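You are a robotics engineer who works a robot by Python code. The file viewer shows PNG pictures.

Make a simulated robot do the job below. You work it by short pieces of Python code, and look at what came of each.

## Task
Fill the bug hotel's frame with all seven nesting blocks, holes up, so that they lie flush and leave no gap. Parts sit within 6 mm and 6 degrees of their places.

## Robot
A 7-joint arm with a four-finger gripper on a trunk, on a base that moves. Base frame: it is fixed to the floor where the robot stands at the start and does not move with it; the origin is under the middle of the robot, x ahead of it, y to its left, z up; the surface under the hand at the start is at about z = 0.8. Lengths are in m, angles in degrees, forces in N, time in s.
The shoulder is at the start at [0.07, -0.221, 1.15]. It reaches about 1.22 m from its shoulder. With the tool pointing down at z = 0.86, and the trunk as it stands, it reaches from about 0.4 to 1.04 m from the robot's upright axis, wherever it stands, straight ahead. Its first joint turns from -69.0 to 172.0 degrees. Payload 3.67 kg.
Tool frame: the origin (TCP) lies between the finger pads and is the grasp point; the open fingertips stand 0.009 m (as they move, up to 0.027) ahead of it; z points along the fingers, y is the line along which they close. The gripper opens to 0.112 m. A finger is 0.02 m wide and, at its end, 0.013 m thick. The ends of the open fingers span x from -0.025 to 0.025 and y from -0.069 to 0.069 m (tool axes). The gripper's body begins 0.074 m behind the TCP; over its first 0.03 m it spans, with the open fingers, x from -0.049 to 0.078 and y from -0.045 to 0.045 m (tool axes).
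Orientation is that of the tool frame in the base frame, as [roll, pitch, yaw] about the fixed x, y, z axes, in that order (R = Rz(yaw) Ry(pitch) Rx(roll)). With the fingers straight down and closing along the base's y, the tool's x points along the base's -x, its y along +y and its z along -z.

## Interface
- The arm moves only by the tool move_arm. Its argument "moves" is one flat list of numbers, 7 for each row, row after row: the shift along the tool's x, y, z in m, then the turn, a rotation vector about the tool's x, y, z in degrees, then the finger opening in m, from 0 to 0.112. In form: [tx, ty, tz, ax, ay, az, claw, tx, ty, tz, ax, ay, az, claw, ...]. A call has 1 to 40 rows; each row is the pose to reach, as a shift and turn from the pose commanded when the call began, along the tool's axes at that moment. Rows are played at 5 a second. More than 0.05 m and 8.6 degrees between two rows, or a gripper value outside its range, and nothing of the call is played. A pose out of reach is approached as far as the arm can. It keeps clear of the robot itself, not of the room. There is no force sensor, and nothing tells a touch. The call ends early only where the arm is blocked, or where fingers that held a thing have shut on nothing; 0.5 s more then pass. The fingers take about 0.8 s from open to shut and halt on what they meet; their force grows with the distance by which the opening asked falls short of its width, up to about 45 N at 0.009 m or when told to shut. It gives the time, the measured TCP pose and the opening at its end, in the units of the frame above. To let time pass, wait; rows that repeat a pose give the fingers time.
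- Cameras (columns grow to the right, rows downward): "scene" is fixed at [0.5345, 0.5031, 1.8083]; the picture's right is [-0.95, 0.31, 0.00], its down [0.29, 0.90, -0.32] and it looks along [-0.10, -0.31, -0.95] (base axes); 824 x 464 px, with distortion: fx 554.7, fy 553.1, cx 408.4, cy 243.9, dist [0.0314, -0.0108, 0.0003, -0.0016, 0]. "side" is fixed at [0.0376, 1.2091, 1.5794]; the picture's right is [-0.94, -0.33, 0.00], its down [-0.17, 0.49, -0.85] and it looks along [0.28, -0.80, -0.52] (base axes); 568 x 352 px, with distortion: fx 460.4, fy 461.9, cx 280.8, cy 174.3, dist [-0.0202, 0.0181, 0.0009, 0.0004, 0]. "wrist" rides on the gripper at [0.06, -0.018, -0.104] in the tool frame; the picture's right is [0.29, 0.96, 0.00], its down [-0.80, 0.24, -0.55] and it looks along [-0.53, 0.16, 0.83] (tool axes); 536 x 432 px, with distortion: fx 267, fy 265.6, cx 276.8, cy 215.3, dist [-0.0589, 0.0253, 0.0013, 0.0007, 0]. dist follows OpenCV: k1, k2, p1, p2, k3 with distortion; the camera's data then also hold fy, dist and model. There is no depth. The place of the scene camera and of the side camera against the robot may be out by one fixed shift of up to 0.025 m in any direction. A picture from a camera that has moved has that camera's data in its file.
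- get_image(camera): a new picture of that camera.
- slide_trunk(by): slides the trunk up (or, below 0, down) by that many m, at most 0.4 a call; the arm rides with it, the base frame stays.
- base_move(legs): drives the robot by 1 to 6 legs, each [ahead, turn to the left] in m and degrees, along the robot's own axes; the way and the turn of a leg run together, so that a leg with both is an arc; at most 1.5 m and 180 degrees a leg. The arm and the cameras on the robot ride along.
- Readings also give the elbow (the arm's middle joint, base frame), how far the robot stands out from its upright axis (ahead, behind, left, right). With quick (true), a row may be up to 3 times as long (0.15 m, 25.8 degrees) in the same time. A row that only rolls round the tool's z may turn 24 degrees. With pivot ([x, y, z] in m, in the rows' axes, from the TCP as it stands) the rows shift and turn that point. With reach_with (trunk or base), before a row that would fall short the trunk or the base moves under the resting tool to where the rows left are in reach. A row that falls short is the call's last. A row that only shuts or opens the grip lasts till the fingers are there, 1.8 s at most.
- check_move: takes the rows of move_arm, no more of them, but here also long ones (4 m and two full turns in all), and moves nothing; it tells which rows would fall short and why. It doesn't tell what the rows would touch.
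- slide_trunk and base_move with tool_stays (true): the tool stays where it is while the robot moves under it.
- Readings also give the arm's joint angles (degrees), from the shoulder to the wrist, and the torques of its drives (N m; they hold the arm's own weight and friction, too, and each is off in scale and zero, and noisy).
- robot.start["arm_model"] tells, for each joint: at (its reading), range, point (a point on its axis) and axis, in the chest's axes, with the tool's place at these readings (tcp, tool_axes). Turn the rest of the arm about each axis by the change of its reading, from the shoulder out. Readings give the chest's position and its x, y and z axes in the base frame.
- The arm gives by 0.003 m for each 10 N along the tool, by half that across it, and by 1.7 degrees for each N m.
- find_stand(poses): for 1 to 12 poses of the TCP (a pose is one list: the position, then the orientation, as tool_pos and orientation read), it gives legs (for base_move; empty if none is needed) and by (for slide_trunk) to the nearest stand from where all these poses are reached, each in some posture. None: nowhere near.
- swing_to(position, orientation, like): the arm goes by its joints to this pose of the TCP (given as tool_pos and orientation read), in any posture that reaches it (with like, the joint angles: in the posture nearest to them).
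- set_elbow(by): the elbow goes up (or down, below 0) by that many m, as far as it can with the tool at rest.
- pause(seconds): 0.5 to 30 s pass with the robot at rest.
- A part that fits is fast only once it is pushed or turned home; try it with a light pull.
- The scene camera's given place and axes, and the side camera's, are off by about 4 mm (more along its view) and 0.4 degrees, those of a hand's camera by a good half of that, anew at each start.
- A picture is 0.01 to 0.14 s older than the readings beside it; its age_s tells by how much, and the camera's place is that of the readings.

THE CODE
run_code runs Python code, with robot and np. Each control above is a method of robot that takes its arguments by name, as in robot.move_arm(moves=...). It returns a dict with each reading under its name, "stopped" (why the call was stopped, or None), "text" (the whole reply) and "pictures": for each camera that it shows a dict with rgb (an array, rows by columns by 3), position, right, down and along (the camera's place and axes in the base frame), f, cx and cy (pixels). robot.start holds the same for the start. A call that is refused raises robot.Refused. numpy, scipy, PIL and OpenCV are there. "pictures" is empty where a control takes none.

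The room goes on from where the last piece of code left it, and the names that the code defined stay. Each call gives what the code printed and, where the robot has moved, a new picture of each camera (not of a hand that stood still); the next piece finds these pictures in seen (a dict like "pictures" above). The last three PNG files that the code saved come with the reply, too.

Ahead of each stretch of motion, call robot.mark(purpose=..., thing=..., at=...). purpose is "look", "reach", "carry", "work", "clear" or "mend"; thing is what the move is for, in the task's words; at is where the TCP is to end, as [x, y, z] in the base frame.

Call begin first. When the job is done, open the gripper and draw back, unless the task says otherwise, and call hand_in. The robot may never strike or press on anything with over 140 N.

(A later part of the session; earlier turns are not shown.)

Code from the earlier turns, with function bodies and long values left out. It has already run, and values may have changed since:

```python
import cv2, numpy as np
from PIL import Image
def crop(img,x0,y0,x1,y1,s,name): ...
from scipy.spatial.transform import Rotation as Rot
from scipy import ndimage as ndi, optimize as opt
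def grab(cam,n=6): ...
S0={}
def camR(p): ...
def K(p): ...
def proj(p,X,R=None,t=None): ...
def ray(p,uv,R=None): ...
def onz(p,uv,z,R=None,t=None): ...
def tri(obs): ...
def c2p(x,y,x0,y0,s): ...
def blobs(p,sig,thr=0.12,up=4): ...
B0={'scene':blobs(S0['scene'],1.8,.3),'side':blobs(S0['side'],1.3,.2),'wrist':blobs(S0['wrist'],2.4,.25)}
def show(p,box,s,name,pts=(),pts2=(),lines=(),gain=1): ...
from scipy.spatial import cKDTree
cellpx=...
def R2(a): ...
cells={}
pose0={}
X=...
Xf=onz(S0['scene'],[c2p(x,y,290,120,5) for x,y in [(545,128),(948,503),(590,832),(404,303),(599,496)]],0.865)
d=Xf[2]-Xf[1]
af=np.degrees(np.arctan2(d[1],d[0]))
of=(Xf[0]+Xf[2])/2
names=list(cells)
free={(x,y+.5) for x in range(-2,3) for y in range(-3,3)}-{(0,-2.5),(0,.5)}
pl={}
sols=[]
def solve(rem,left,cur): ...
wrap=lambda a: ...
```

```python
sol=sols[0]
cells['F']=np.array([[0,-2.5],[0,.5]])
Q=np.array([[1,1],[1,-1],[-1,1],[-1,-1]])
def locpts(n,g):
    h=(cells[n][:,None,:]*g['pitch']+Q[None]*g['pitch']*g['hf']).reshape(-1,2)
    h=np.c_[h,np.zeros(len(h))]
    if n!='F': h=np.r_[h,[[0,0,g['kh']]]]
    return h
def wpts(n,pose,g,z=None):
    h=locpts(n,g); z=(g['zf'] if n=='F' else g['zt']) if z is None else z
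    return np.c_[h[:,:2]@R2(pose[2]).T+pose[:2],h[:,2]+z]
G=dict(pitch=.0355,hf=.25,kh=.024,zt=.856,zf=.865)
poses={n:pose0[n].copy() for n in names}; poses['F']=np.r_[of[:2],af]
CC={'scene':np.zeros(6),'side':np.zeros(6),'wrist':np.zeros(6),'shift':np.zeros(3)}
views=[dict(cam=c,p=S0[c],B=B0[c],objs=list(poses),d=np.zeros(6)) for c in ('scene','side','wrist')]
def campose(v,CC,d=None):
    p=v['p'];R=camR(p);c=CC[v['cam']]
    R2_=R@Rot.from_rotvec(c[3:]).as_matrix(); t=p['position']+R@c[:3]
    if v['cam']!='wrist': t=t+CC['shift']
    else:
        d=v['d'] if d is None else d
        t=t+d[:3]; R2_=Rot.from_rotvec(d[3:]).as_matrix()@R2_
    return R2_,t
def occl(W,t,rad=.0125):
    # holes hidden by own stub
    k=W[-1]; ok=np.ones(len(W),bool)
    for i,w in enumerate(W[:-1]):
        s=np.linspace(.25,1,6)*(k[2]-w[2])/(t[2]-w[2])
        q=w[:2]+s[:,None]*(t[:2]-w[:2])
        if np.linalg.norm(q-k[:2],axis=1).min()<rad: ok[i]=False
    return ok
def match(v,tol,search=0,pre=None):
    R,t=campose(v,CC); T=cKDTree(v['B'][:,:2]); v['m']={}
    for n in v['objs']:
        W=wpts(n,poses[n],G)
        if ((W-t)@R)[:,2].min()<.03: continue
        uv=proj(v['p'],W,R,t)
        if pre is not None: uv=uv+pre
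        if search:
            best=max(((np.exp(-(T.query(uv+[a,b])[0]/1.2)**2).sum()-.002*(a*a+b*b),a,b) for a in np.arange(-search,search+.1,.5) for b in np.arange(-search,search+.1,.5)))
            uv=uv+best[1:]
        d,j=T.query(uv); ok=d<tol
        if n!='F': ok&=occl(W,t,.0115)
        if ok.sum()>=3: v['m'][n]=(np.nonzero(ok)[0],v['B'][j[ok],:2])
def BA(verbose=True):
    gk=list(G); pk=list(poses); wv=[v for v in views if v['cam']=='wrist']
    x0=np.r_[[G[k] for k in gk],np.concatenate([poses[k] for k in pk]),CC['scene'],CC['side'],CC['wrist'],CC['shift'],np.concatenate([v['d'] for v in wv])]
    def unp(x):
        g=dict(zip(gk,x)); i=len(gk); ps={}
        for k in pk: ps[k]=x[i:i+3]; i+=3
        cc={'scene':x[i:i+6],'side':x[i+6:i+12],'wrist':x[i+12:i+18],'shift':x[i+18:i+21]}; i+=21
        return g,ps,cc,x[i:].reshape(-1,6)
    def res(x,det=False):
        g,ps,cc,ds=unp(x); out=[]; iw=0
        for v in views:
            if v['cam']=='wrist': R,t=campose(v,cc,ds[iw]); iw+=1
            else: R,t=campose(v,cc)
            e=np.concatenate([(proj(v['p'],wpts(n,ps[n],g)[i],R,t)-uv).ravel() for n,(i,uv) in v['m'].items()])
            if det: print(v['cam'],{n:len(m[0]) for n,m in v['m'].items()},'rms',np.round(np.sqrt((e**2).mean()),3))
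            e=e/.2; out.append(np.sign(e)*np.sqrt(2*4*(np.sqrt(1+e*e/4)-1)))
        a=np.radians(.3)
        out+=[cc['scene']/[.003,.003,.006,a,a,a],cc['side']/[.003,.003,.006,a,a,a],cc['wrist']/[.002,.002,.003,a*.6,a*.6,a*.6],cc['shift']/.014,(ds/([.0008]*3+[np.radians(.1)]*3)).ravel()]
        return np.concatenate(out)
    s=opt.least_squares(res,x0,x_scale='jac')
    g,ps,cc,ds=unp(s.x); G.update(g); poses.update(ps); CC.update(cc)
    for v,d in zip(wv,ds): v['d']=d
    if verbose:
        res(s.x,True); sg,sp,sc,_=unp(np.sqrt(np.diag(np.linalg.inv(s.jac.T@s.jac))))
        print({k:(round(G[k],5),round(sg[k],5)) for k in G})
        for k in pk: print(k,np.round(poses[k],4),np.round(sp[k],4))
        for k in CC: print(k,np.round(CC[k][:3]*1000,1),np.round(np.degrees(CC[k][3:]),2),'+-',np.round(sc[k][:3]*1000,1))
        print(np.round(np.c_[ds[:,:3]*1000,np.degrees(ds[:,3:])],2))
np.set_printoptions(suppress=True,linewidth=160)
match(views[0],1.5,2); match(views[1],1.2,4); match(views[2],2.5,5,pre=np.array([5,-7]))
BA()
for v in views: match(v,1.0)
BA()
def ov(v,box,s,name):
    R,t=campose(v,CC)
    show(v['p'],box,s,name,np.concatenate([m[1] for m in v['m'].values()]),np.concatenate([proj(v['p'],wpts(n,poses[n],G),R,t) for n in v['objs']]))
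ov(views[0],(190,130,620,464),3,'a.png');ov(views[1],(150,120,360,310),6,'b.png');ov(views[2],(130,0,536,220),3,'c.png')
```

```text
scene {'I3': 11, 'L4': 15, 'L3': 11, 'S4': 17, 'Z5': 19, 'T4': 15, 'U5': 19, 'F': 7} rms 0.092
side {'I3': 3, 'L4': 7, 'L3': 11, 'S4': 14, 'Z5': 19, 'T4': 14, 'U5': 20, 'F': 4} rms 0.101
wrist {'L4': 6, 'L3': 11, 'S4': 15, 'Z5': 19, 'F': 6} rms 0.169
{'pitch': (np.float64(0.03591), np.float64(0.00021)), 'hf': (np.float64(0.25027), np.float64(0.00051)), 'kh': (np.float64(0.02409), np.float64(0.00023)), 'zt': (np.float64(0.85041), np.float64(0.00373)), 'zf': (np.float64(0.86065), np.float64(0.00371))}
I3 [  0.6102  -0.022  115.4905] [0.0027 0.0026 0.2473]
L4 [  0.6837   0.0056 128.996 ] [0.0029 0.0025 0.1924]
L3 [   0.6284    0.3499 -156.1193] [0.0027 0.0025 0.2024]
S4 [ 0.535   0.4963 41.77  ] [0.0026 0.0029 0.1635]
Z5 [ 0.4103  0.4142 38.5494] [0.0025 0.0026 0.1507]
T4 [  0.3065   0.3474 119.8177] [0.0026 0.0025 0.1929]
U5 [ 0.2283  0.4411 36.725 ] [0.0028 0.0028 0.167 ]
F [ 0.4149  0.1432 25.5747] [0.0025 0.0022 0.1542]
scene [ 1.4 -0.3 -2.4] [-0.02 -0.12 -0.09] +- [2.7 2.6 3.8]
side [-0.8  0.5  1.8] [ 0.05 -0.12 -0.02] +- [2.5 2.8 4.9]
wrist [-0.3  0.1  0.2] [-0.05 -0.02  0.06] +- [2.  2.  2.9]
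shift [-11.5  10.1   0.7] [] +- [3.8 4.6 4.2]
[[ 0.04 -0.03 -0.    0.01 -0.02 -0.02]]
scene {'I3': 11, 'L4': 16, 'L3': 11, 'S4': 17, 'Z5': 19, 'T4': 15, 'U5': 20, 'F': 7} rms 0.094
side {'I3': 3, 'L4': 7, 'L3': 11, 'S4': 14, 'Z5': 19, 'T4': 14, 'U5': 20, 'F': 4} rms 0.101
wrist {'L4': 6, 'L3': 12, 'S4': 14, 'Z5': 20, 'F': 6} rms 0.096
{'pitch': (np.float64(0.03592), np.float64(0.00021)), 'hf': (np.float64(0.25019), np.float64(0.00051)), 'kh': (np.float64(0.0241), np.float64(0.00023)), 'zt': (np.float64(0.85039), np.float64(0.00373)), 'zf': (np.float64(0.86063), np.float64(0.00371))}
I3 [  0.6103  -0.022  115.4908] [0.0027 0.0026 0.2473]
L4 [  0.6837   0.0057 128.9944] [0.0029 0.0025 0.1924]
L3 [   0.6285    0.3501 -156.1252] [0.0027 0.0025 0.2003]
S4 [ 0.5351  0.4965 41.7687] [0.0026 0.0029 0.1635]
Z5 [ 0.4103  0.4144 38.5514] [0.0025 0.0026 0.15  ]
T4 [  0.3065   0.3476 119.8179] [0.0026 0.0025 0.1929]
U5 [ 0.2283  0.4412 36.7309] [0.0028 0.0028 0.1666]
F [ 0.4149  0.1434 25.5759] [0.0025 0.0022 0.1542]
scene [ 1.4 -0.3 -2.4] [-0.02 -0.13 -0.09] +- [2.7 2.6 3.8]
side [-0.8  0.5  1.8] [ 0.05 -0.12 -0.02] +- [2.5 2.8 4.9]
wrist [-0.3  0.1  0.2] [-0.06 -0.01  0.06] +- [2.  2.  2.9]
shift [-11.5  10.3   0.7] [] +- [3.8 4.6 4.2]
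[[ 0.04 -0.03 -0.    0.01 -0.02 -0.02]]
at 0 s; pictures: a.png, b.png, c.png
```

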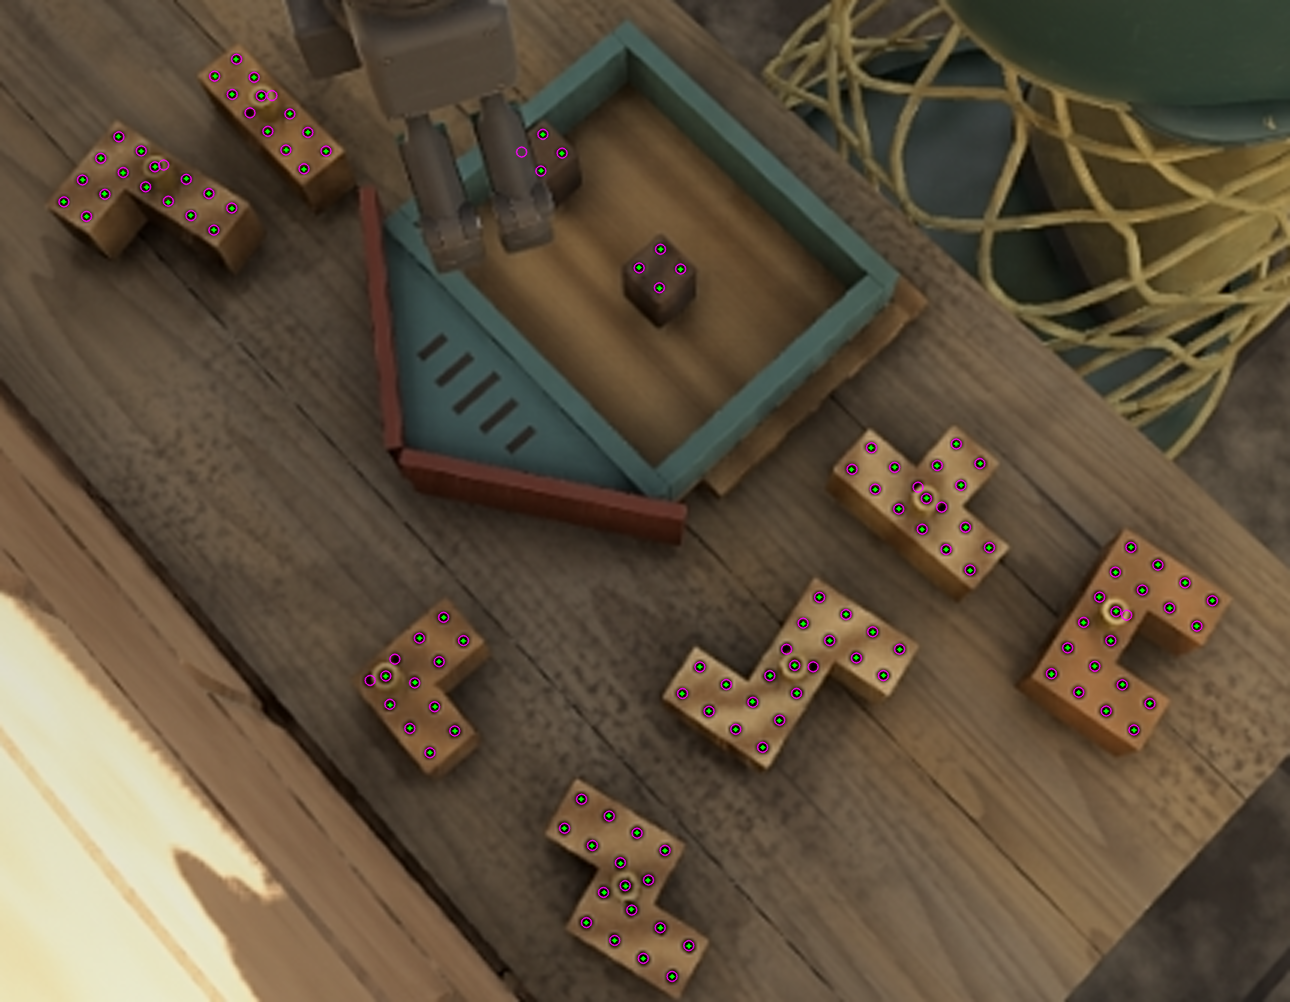

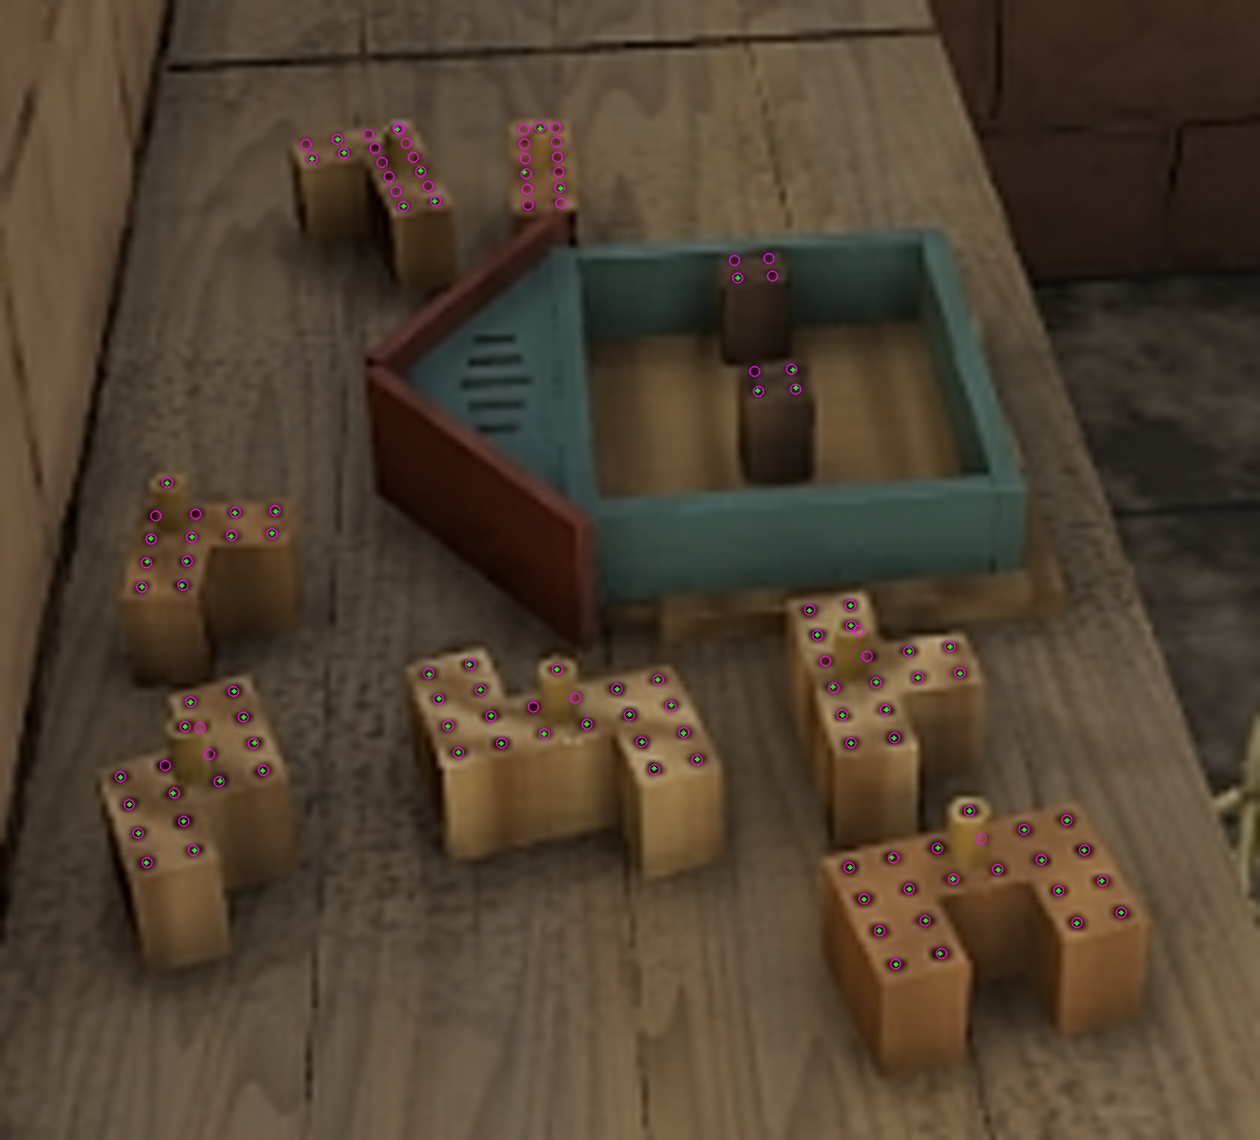

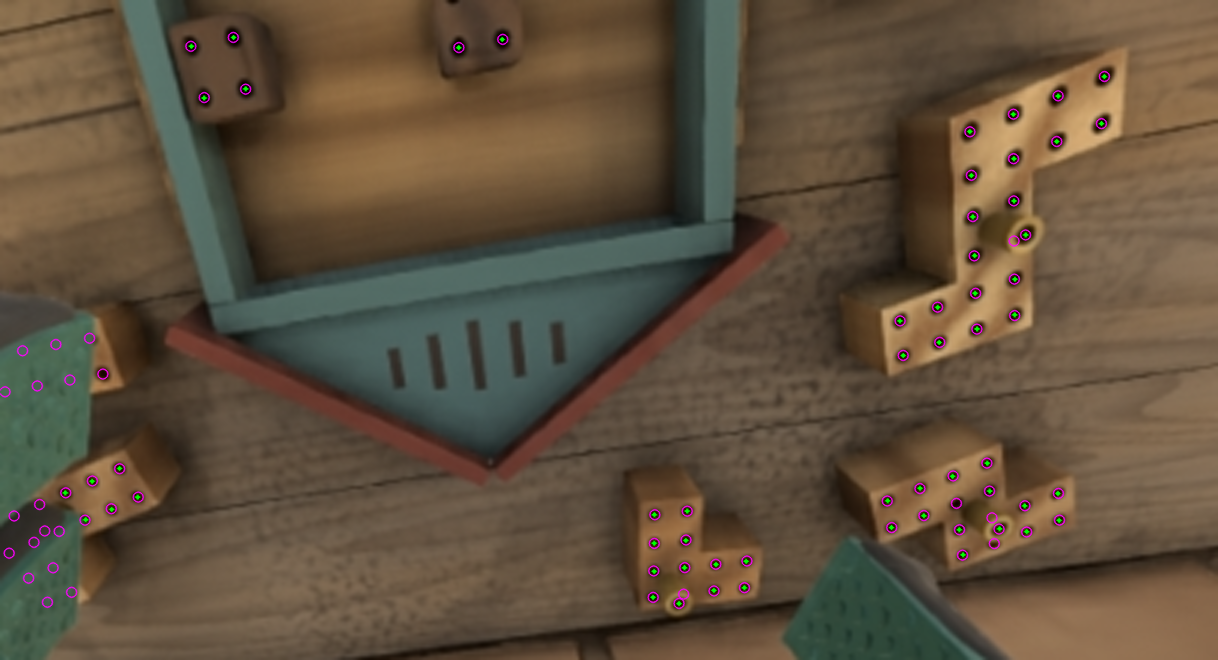

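```python
def rect(v,ctr,ang,z,half,ppm,name=None,gain=1.3):
    R,t=campose(v,CC) if 'Rt' not in v else v['Rt']
    hx,hy=half; xs=np.arange(-hx,hx,1/ppm); ys=np.arange(hy,-hy,-1/ppm)
    xx,yy=np.meshgrid(xs,ys); W=np.c_[np.c_[xx.ravel(),yy.ravel()]@R2(ang).T+ctr[:2],np.full(xx.size,z)]
    uv=proj(v['p'],W,R,t).astype(np.float32).reshape(*xx.shape,2)
    im=cv2.remap(v['p'].get('avg',v['p']['rgb']).astype(np.float32),uv[...,0],uv[...,1],cv2.INTER_CUBIC)
    im=np.clip(im*gain,0,255).astype(np.uint8)
    return im,(lambda q:(int(round((q[0]+hx)*ppm)),int(round((hy-q[1])*ppm))))
im,f=rect(views[2],poses['Z5'],poses['Z5'][2],G['zt'],(.065,.065),7000)
for c in cells['Z5']: cv2.rectangle(im,f((c-.5)*G['pitch']),f((c+.5)*G['pitch']),(0,255,255),1)
im2,f=rect(views[0],poses['F'],poses['F'][2],G['zf'],(.13,.13),3500,gain=1.8)
for c in list(free): c=np.array(c);cv2.rectangle(im2,f((c-.5)*G['pitch']),f((c+.5)*G['pitch']),(0,255,255),1)
Image.fromarray(np.hstack([im[:910,:910],im2[:910,:910]])).save('a.png')
a=show(S0['scene'],(250,0,420,230),4,None,gain=1.6); b=show(S0['side'],(195,0,295,115),8,None,gain=1.6)
Image.fromarray(np.hstack([a,b])).save('b.png')
show(S0['wrist'],(0,60,536,400),3,'c.png',gain=1.4)
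R,t=campose(views[0],CC)
toF=lambda X:(np.atleast_2d(X)[:,:2]-poses['F'][:2])@R2(poses['F'][2])
print('wall',toF(onz(S0['scene'],[c2p(0,385,190,130,3),c2p(270,708,190,130,3),c2p(505,968,190,130,3)],.8,R,t)))
for n in names: print(n,toF(poses[n]))
```

```text
wall [[ 0.34175406 -0.22817336]
 [ 0.34583608  0.04623106]
 [ 0.34066157  0.25077922]]
I3 [[ 0.10482816 -0.23344715]]
L4 [[ 0.18302437 -0.24024351]]
L3 [[0.28184402 0.09425558]]
S4 [[0.26082793 0.26664502]]
Z5 [[0.112806   0.24644618]]
T4 [[-0.00964563  0.23101766]]
U5 [[-0.03973789  0.34921635]]
at 0 s; pictures: a.png, b.png, c.png
```

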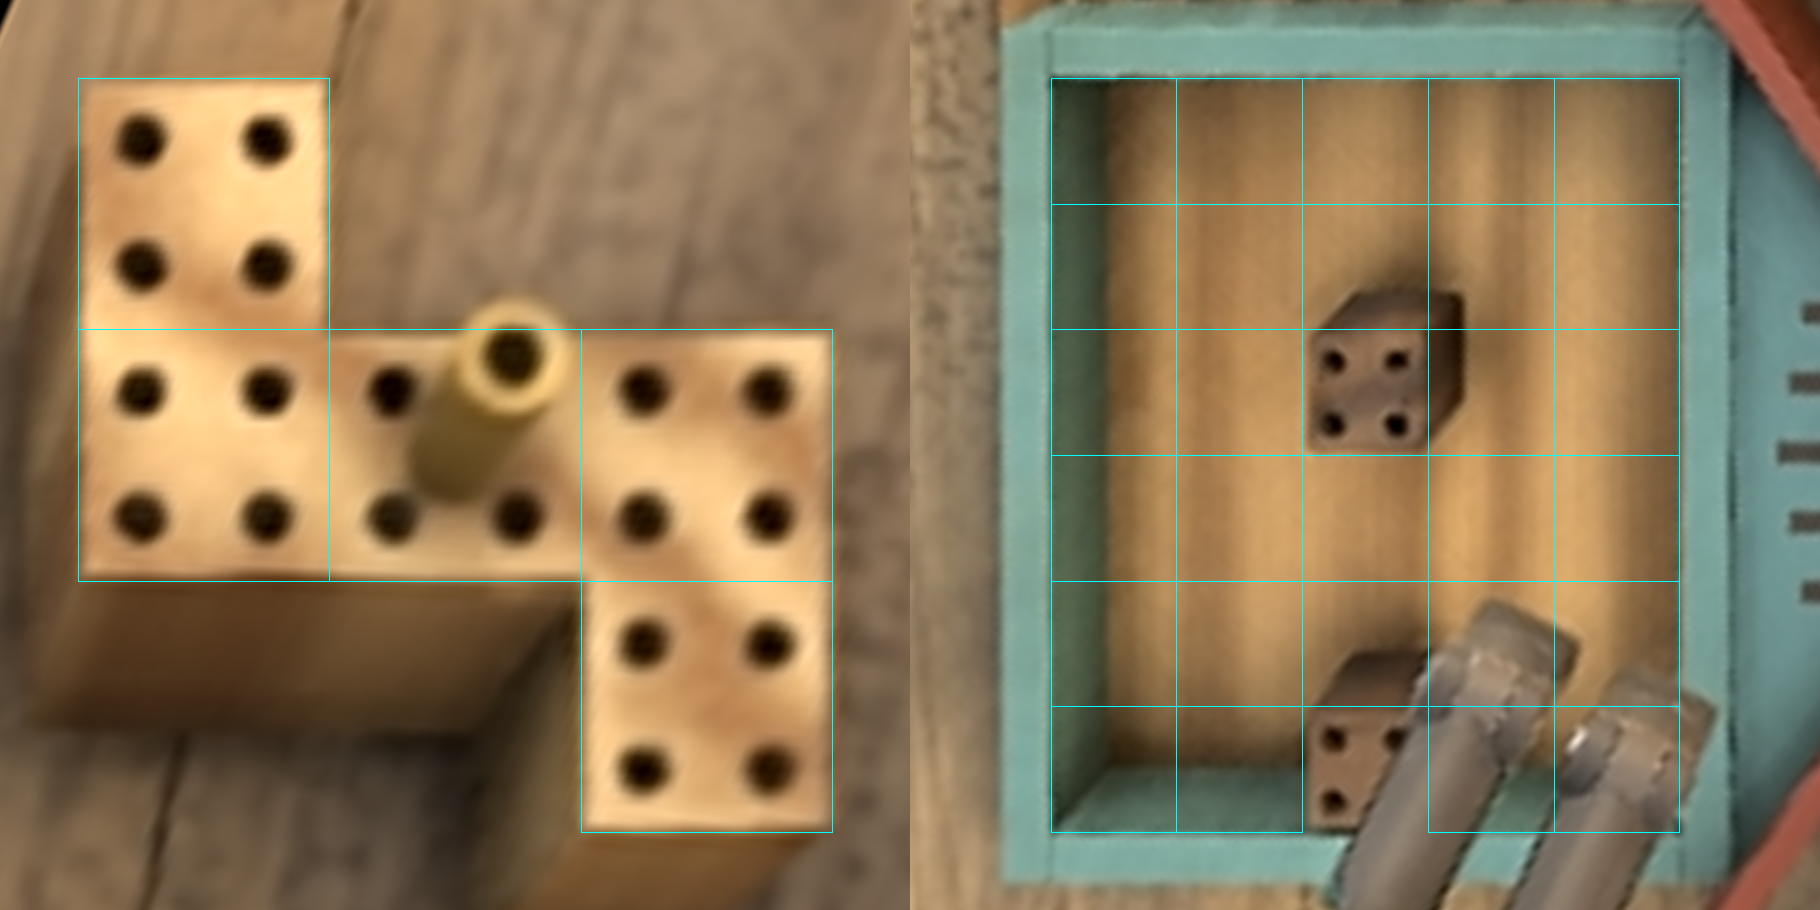

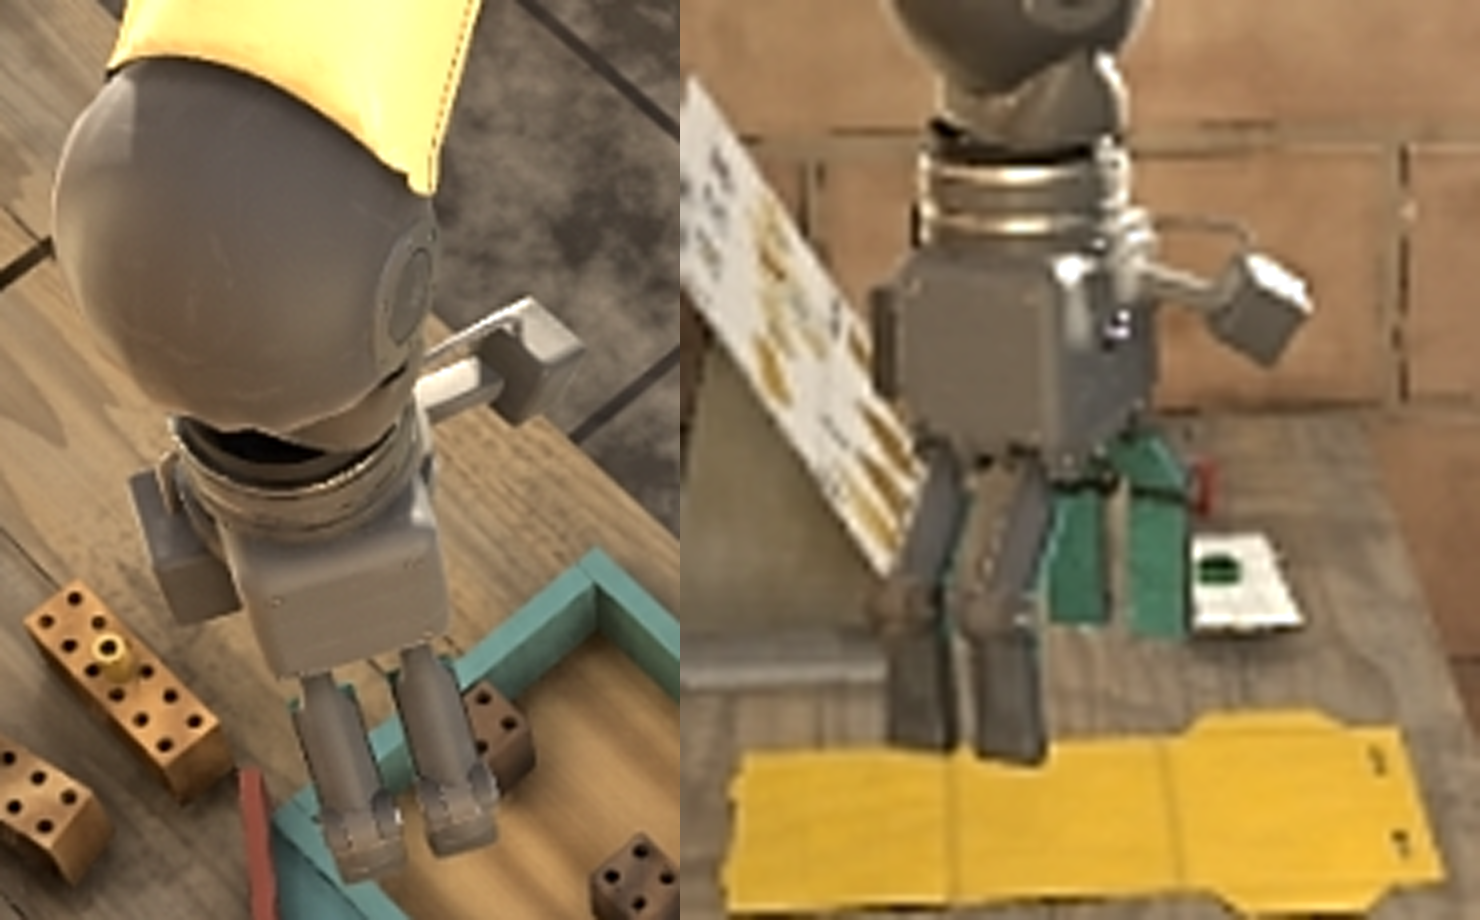

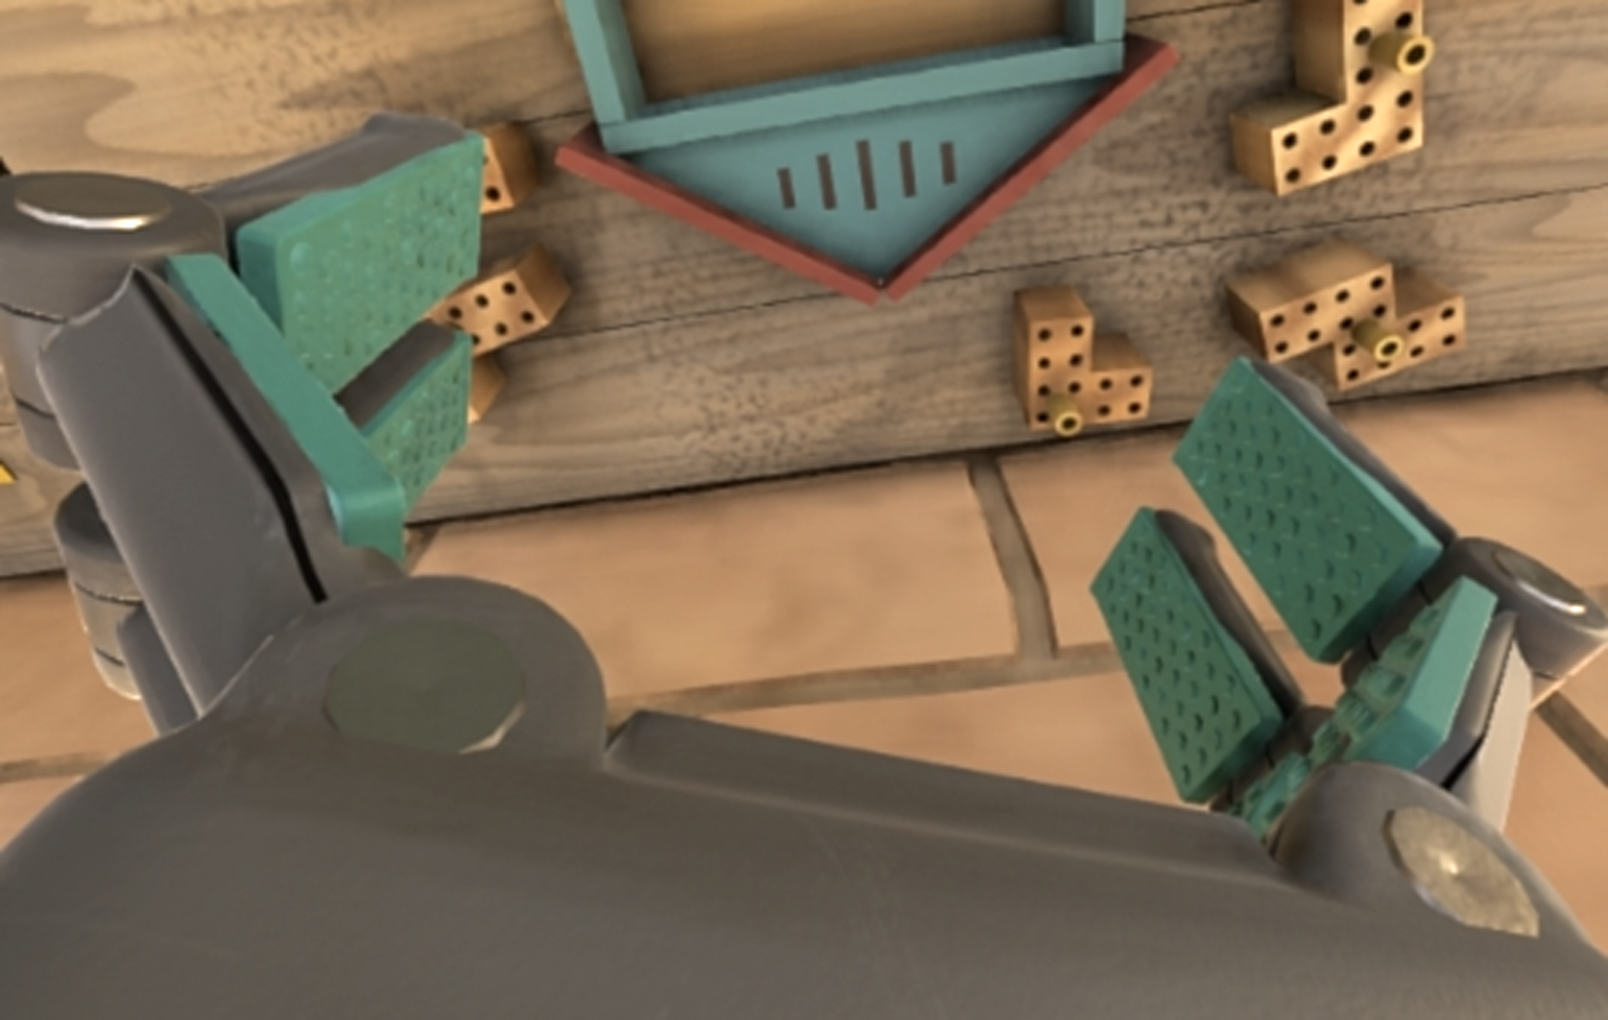

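```python
def toolR(r): return Rot.from_euler('xyz',r['orientation'],degrees=True).as_matrix()
Rt=toolR(robot.start); tt=np.array(robot.start['tool_pos'])
print(Rt.T@camR(S0['wrist']), Rt.T@(S0['wrist']['position']-tt))
Rm0=Rt.T@camR(S0['wrist']); tm0=Rt.T@(S0['wrist']['position']-tt)
for tm in (tm0,np.array([.06,-.018,-.104])):
  for y,l in ((.056,[(1243,357),(1172,459),(1143,507),(1090,586),(1428,540),(1312,655)]),(-.056,[(482,135),(477,275),(471,335),(466,437)])):
    d=ray(S0['wrist'],[c2p(a,b,0,60,3) for a,b in l],Rm0)
    print(np.round((tm+d*((y-tm[1])/d[:,1])[:,None])*1000,1).tolist())
ims=[]
for n in ('Z5','S4','L3'):
    im,f=rect(views[2],poses[n],poses[n][2],G['zt']+G['kh'],(.012,.012),20000,gain=1.2)
    cv2.circle(im,f((0,0)),140,(0,255,255),1);cv2.circle(im,f((0,0)),160,(255,0,255),1); ims.append(im)
Image.fromarray(np.hstack(ims)).save('a.png')
R,t=campose(views[1],CC)
L=[]
for n in ('Z5','U5','T4'):
    for c in cells[n]:
        for z in (G['zt']-.05,):
            q=(c+np.array([[.5,.5],[.5,-.5],[-.5,-.5],[-.5,.5],[.5,.5]]))*G['pitch']@R2(poses[n][2]).T+poses[n][:2]
            L.append(proj(S0['side'],np.c_[q,np.full(5,z)],R,t))
show(S0['side'],(210,215,350,305),11,'b.png',np.concatenate(L),gain=1.6)
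show(S0['wrist'],(395,10,515,200),7,'c.png',gain=1.7)
```

```text
[[ 0.28840782 -0.79827577 -0.52875014]
 [ 0.95750766  0.24047272  0.15922294]
 [ 0.00004617 -0.55220346  0.83370939]] [ 0.05922241 -0.01922229 -0.10183722]
[[27.1, 56.0, 7.9], [6.6, 56.0, 9.4], [-3.5, 56.0, 9.0], [-23.2, 56.0, 9.7], [27.6, 56.0, -37.3], [8.2, 56.0, -36.1]]
[[27.7, -56.0, 4.5], [7.6, -56.0, 6.2], [-1.6, -56.0, 5.3], [-20.2, -56.0, 5.7]]
[[28.4, 56.0, 4.0], [8.3, 56.0, 5.4], [-1.7, 56.0, 5.1], [-21.1, 56.0, 5.7], [28.9, 56.0, -40.6], [9.8, 56.0, -39.3]]
[[27.4, -56.0, 5.8], [6.7, -56.0, 7.6], [-2.8, -56.0, 6.7], [-22.1, -56.0, 7.1]]
at 0 s; pictures: a.png, b.png, c.png
```

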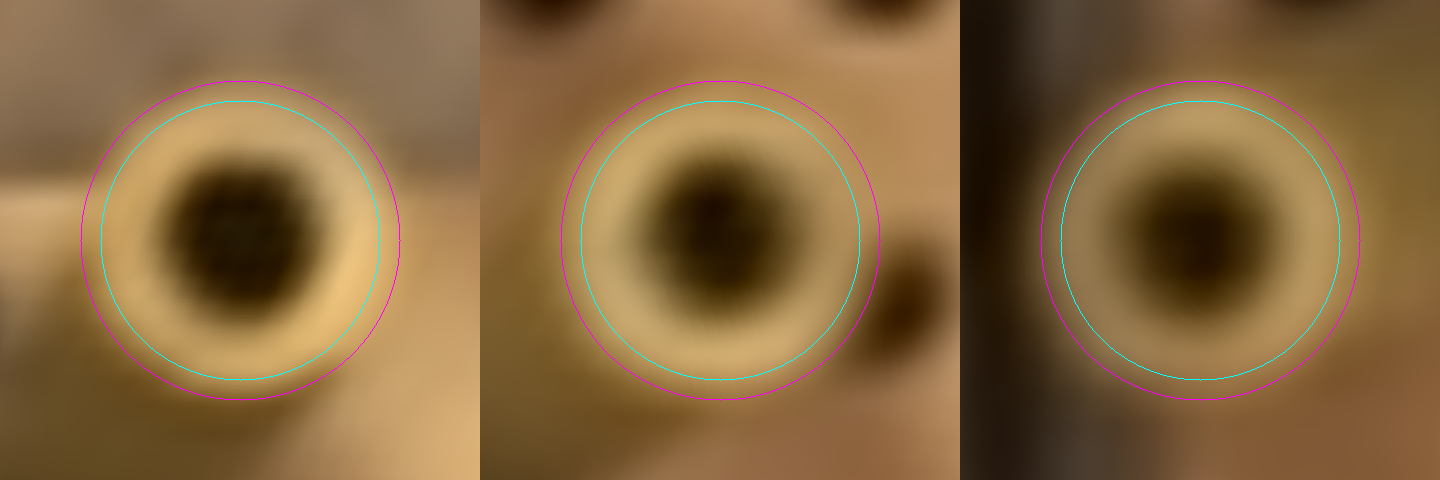

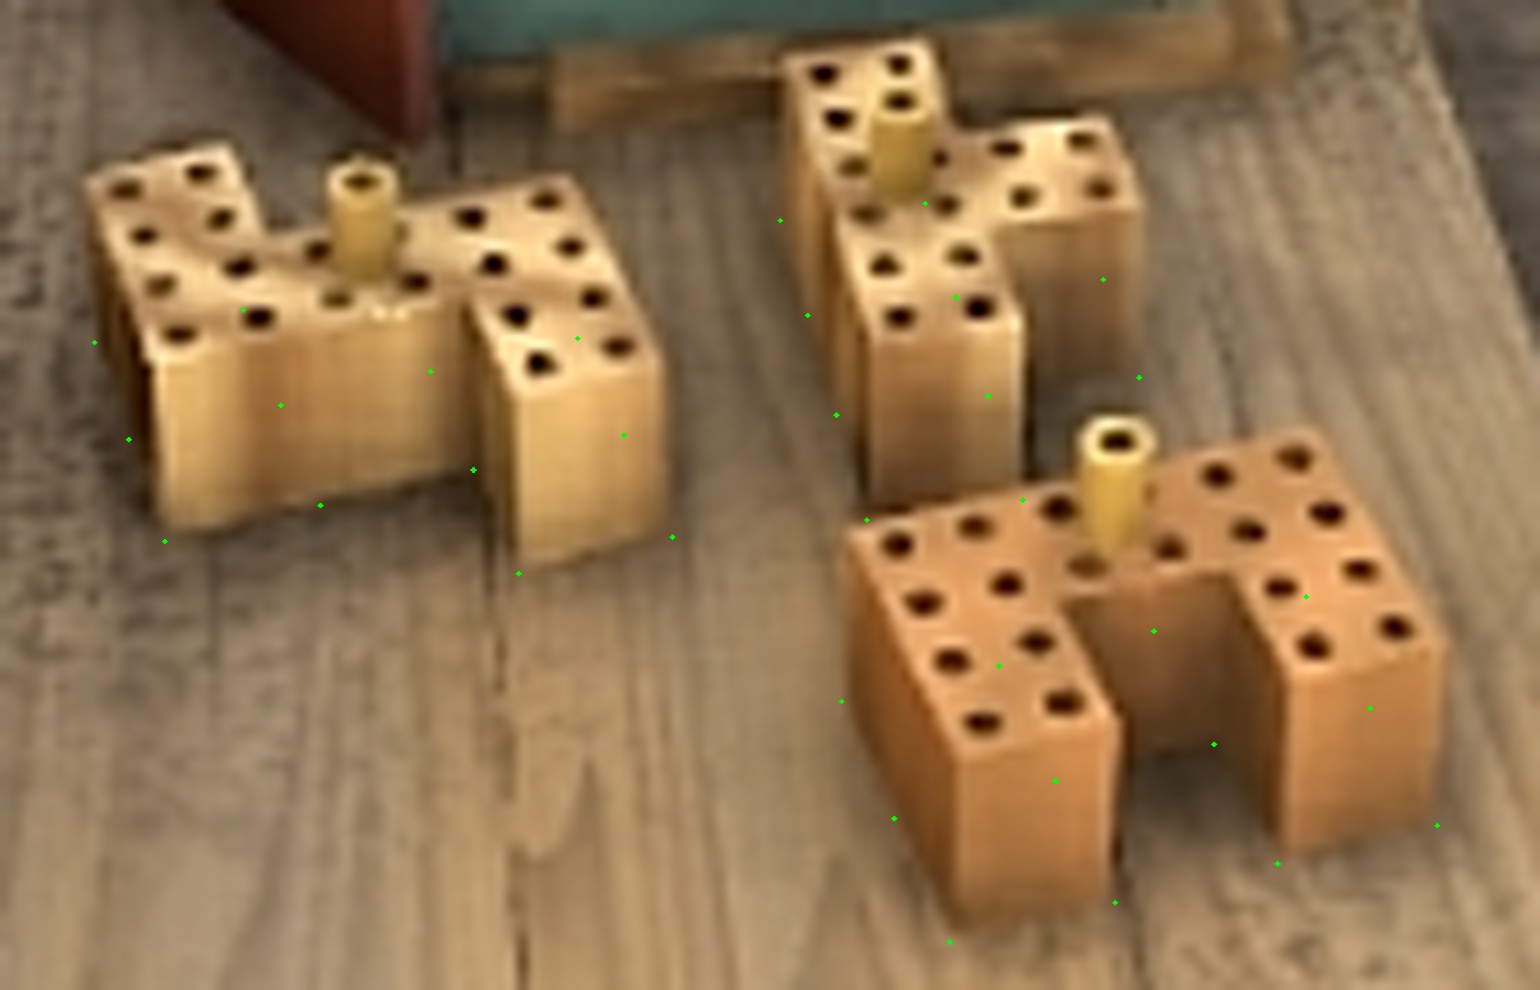

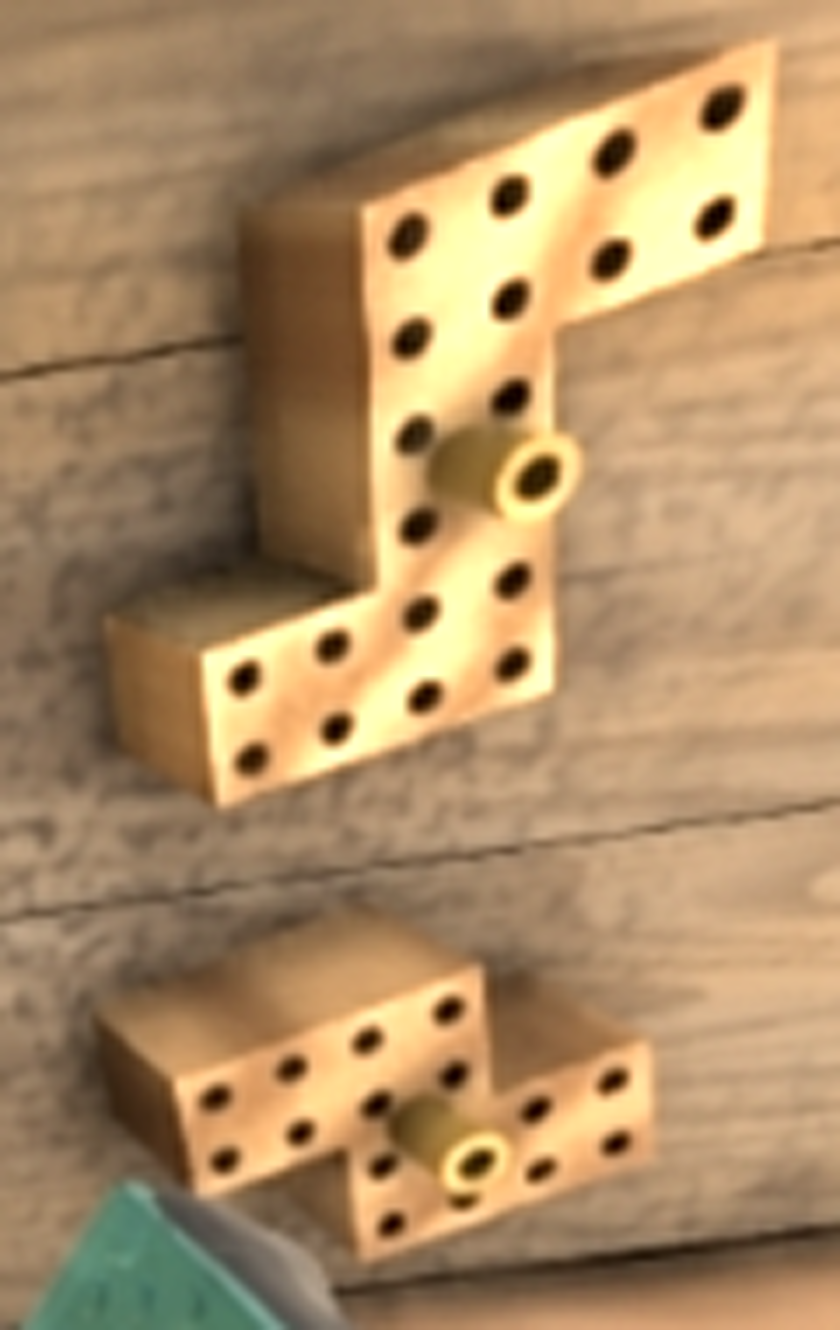

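```python
R,t=campose(views[2],CC)
print('table edge (wrist)',toF(onz(S0['wrist'],[c2p(a,b,0,60,3) for a,b in [(420,522),(700,488),(960,453),(1150,429),(1500,381)]],.8,R,t)))
tgtF={n:pl[n][sol[n]][0] for n in names}
def target(n,k=0):
    o,r=pl[n][sol[n]][k]; F=poses['F']
    return np.r_[R2(F[2])@(np.array(o)*G['pitch'])+F[:2],F[2]+r]
def Rpsi(psi): return Rot.from_euler('xyz',[180,0,180+psi],degrees=True).as_matrix()
cmd={'p':np.array([.5077,.1754,1.158]),'R':Rpsi(0),'psi':0.,'g':.112}
def rows_of(path):
    out=[]
    for q in path:
        R=Rpsi(q[3])
        if len(q)>5: R=Rot.from_rotvec([q[5],q[6],0],degrees=True).as_matrix()@R
        out+=list(cmd['R'].T@(np.array(q[:3])-cmd['p']))+list(Rot.from_matrix(cmd['R'].T@R).as_rotvec(degrees=True))+[q[4]]
    return [float(x) for x in out]
psis={'T4':25,'I3':10,'L4':70,'L3':25.6,'S4':0,'Z5':0,'U5':-40}
allp=[]
for n in names:
    a=poses[n]; b=target(n); d=wrap(b[2]-a[2]); ps=psis[n]
    path=[[*a[:2],.96,ps,.04],[*a[:2],.881,ps,.04],[*a[:2],.98,ps,.04],[*(a[:2]+b[:2])/2,.98,ps+d/2,.04],[*b[:2],.98,ps+d,.04],[*b[:2],.891,ps+d,.04]]
    r=robot.check_move(moves=rows_of(path)); print(n,np.round(b,3),round(d,1),r['text'])
    allp+=[[*a[:2],.881,180,0,wrap(180+ps)],[*b[:2],.891,180,0,wrap(180+ps+d)]]
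allp=[[float(x) for x in p] for p in allp]
print(robot.find_stand(poses=allp[1:11]+allp[12:])['text'])
```

```text
table edge (wrist) [[ 0.34086666 -0.35599089]
 [ 0.34314883 -0.14378688]
 [ 0.34213921  0.03920813]
 [ 0.34260055  0.16800224]
 [ 0.34013752  0.39919353]]
I3 [  0.358   0.096 115.576] 0.1 every row is in reach
L4 [ 0.344  0.209 25.576] -103.4 every row is in reach
L3 [  0.441   0.255 295.576] 91.7 every row is in reach
S4 [  0.478   0.094 115.576] 73.8 would fall short: row 1, 2, 3 (row 1: the arm would meet the robot's body; short by 0.011 m and 0.0 degrees; another posture of the arm reaches the last pose; with reach_with the robot looks for a place from which the rows are in reach)
Z5 [  0.406   0.079 115.576] 77.0 every row is in reach
T4 [  0.487   0.158 115.576] -4.2 every row is in reach
U5 [  0.392   0.192 205.576] 168.8 would fall short: row 1, 2, 3, 4 (row 1: the arm would meet the robot's body; short by 0.057 m and 5.0 degrees; another posture of the arm reaches the last pose; with reach_with the robot looks for a place from which the rows are in reach)
legs: [[0.0, -45.0], [-0.1061, 0.0], [0.0, 60.0]]
by: 0.1
at 0 s; pictures: scene, wrist, side
```

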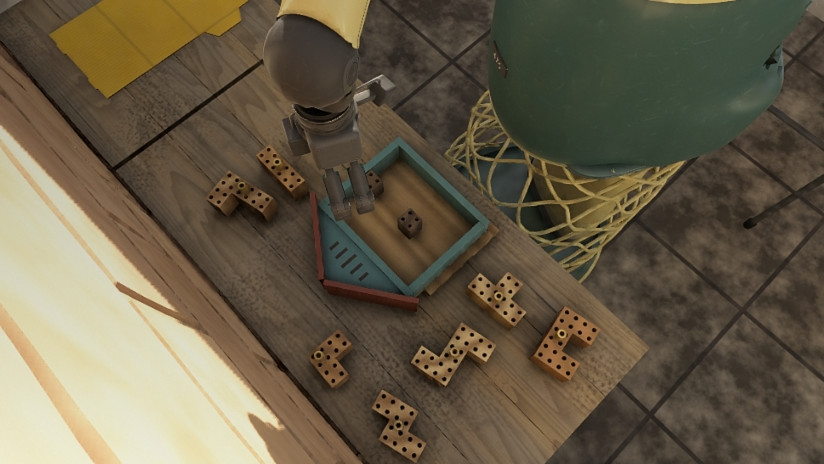

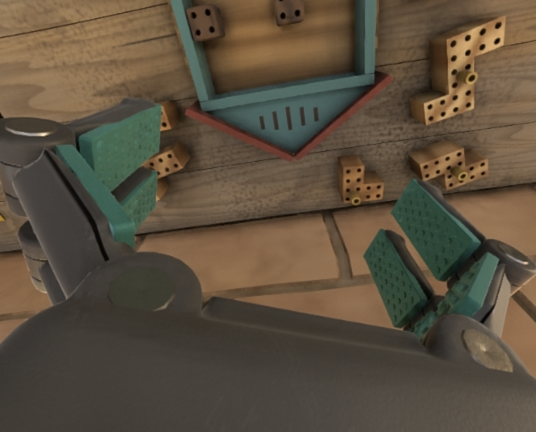

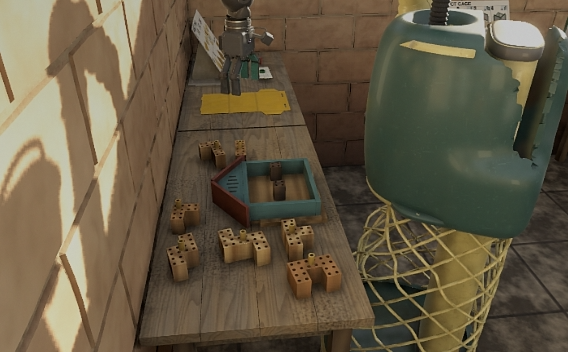

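```python
order=['U5','Z5','S4','T4','L3','L4','I3']
psis={'U5':-53.3,'Z5':120,'S4':15,'T4':35,'L3':25.6,'L4':105,'I3':20}
kk={n:0 for n in names}; kk['Z5']=1
for th in (20,25,30):
  print('turn',th)
  for grp in (order[:3],order[2:5],order[4:]):
    path=[]
    for n in grp:
        a=poses[n].copy(); b=target(n,kk[n]); d=wrap(b[2]-a[2]); ps=psis[n]-th
        a[:2]=R2(-th)@a[:2]; b[:2]=R2(-th)@b[:2]
        path+=[[*a[:2],.95,ps,.04],[*a[:2],.881,ps,.04],[*a[:2],.99,ps,.04],[*(a[:2]+b[:2])/2,.99,ps+d/2,.04],[*b[:2],.99,ps+d,.04],[*b[:2],.891,ps+d,.04],[*b[:2],.95,ps+d,.04]]
    r=robot.check_move(moves=rows_of(path)); print(grp,r['text'])
```

```text
turn 20
['U5', 'Z5', 'S4'] would fall short: row 1, 2, 3, 13, 14 (row 1: the arm would meet the robot's body; short by 0.023 m and 5.0 degrees; another posture of the arm reaches the last pose; with reach_with the robot looks for a place from which the rows are in reach)
['S4', 'T4', 'L3'] every row is in reach
['L3', 'L4', 'I3'] would fall short: row 19, 20, 21 (row 19: joint 4 at its end (1 is at the shoulder); short by 0.068 m and 0.0 degrees; the last pose is in reach with the trunk moved by -0.15 m; with reach_with the robot looks for a place from which the rows are in reach)
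turn 25
['U5', 'Z5', 'S4'] would fall short: row 1, 2, 3, 12, 13, 14 (row 1: the arm would meet the robot's body; short by 0.008 m and 2.0 degrees; another posture of the arm reaches the last pose; with reach_with the robot looks for a place from which the rows are in reach)
['S4', 'T4', 'L3'] every row is in reach
['L3', 'L4', 'I3'] would fall short: row 19, 20, 21 (row 19: joint 4 at its end (1 is at the shoulder); short by 0.115 m and 0.0 degrees; the last pose is in reach with the trunk moved by -0.2 m; with reach_with the robot looks for a place from which the rows are in reach)
turn 30
['U5', 'Z5', 'S4'] would fall short: row 1, 2, 3, 12, 13, 14 (row 1: the arm would meet the robot's body; short by 0.008 m and 3.0 degrees; another posture of the arm reaches the last pose; with reach_with the robot looks for a place from which the rows are in reach)
['S4', 'T4', 'L3'] every row is in reach
['L3', 'L4', 'I3'] would fall short: row 18, 19, 20, 21 (row 18: joint 4 at its end (1 is at the shoulder); short by 0.013 m and 0.0 degrees; the last pose is in reach with the trunk moved by -0.2 m; with reach_with the robot looks for a place from which the rows are in reach)
at 0 s; pictures: scene, wrist, side
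```

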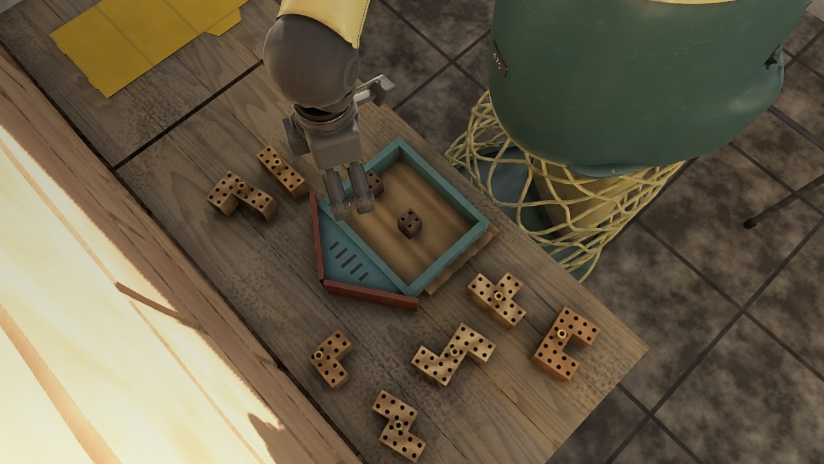

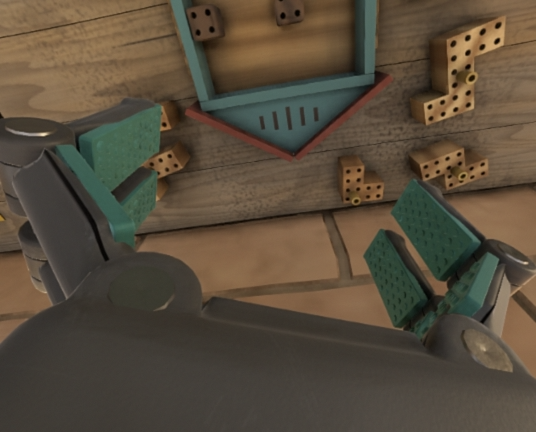

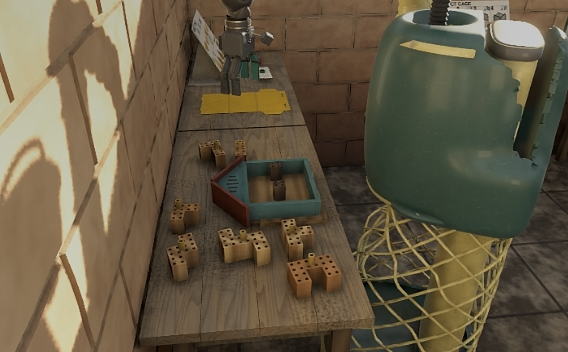

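```python
def test_stand(b,th,dz=0):
    rr=-b/np.radians(th); c=np.array([rr*np.sin(np.radians(th)),rr*(1-np.cos(np.radians(th)))])
    out=[]
    for grp in (order[:3],order[2:5],order[4:]):
        path=[]
        for n in grp:
            a=poses[n].copy(); e=target(n,kk[n]); d=wrap(e[2]-a[2]); ps=psis[n]-th
            a[:2]=R2(-th)@(a[:2]-c); e[:2]=R2(-th)@(e[:2]-c)
            path+=[[*a[:2],.95-dz,ps,.04],[*a[:2],.881-dz,ps,.04],[*a[:2],.99-dz,ps,.04],[*(a[:2]+e[:2])/2,.99-dz,ps+d/2,.04],[*e[:2],.99-dz,ps+d,.04],[*e[:2],.891-dz,ps+d,.04],[*e[:2],.95-dz,ps+d,.04]]
        out.append(robot.check_move(moves=rows_of(path))['text'][:130])
    print(b,th,dz,np.round(c,3),out)
for b in (.1,.15,.2):
    for th in (22,28,34): test_stand(b,th)
```

```text
0.1 22 0 [-0.098 -0.019] ['every row is in reach', 'every row is in reach', 'every row is in reach']
0.1 28 0 [-0.096 -0.024] ['every row is in reach', 'every row is in reach', 'every row is in reach']
0.1 34 0 [-0.094 -0.029] ['every row is in reach', 'every row is in reach', 'every row is in reach']
0.15 22 0 [-0.146 -0.028] ['every row is in reach', 'every row is in reach', 'every row is in reach']
0.15 28 0 [-0.144 -0.036] ['every row is in reach', 'every row is in reach', 'every row is in reach']
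0.15 34 0 [-0.141 -0.043] ['every row is in reach', 'every row is in reach', 'every row is in reach']
0.2 22 0 [-0.195 -0.038] ['every row is in reach', 'every row is in reach', 'every row is in reach']
0.2 28 0 [-0.192 -0.048] ['every row is in reach', 'every row is in reach', 'every row is in reach']
0.2 34 0 [-0.188 -0.058] ['every row is in reach', 'every row is in reach', 'every row is in reach']
at 0 s; pictures: scene, wrist, side
```

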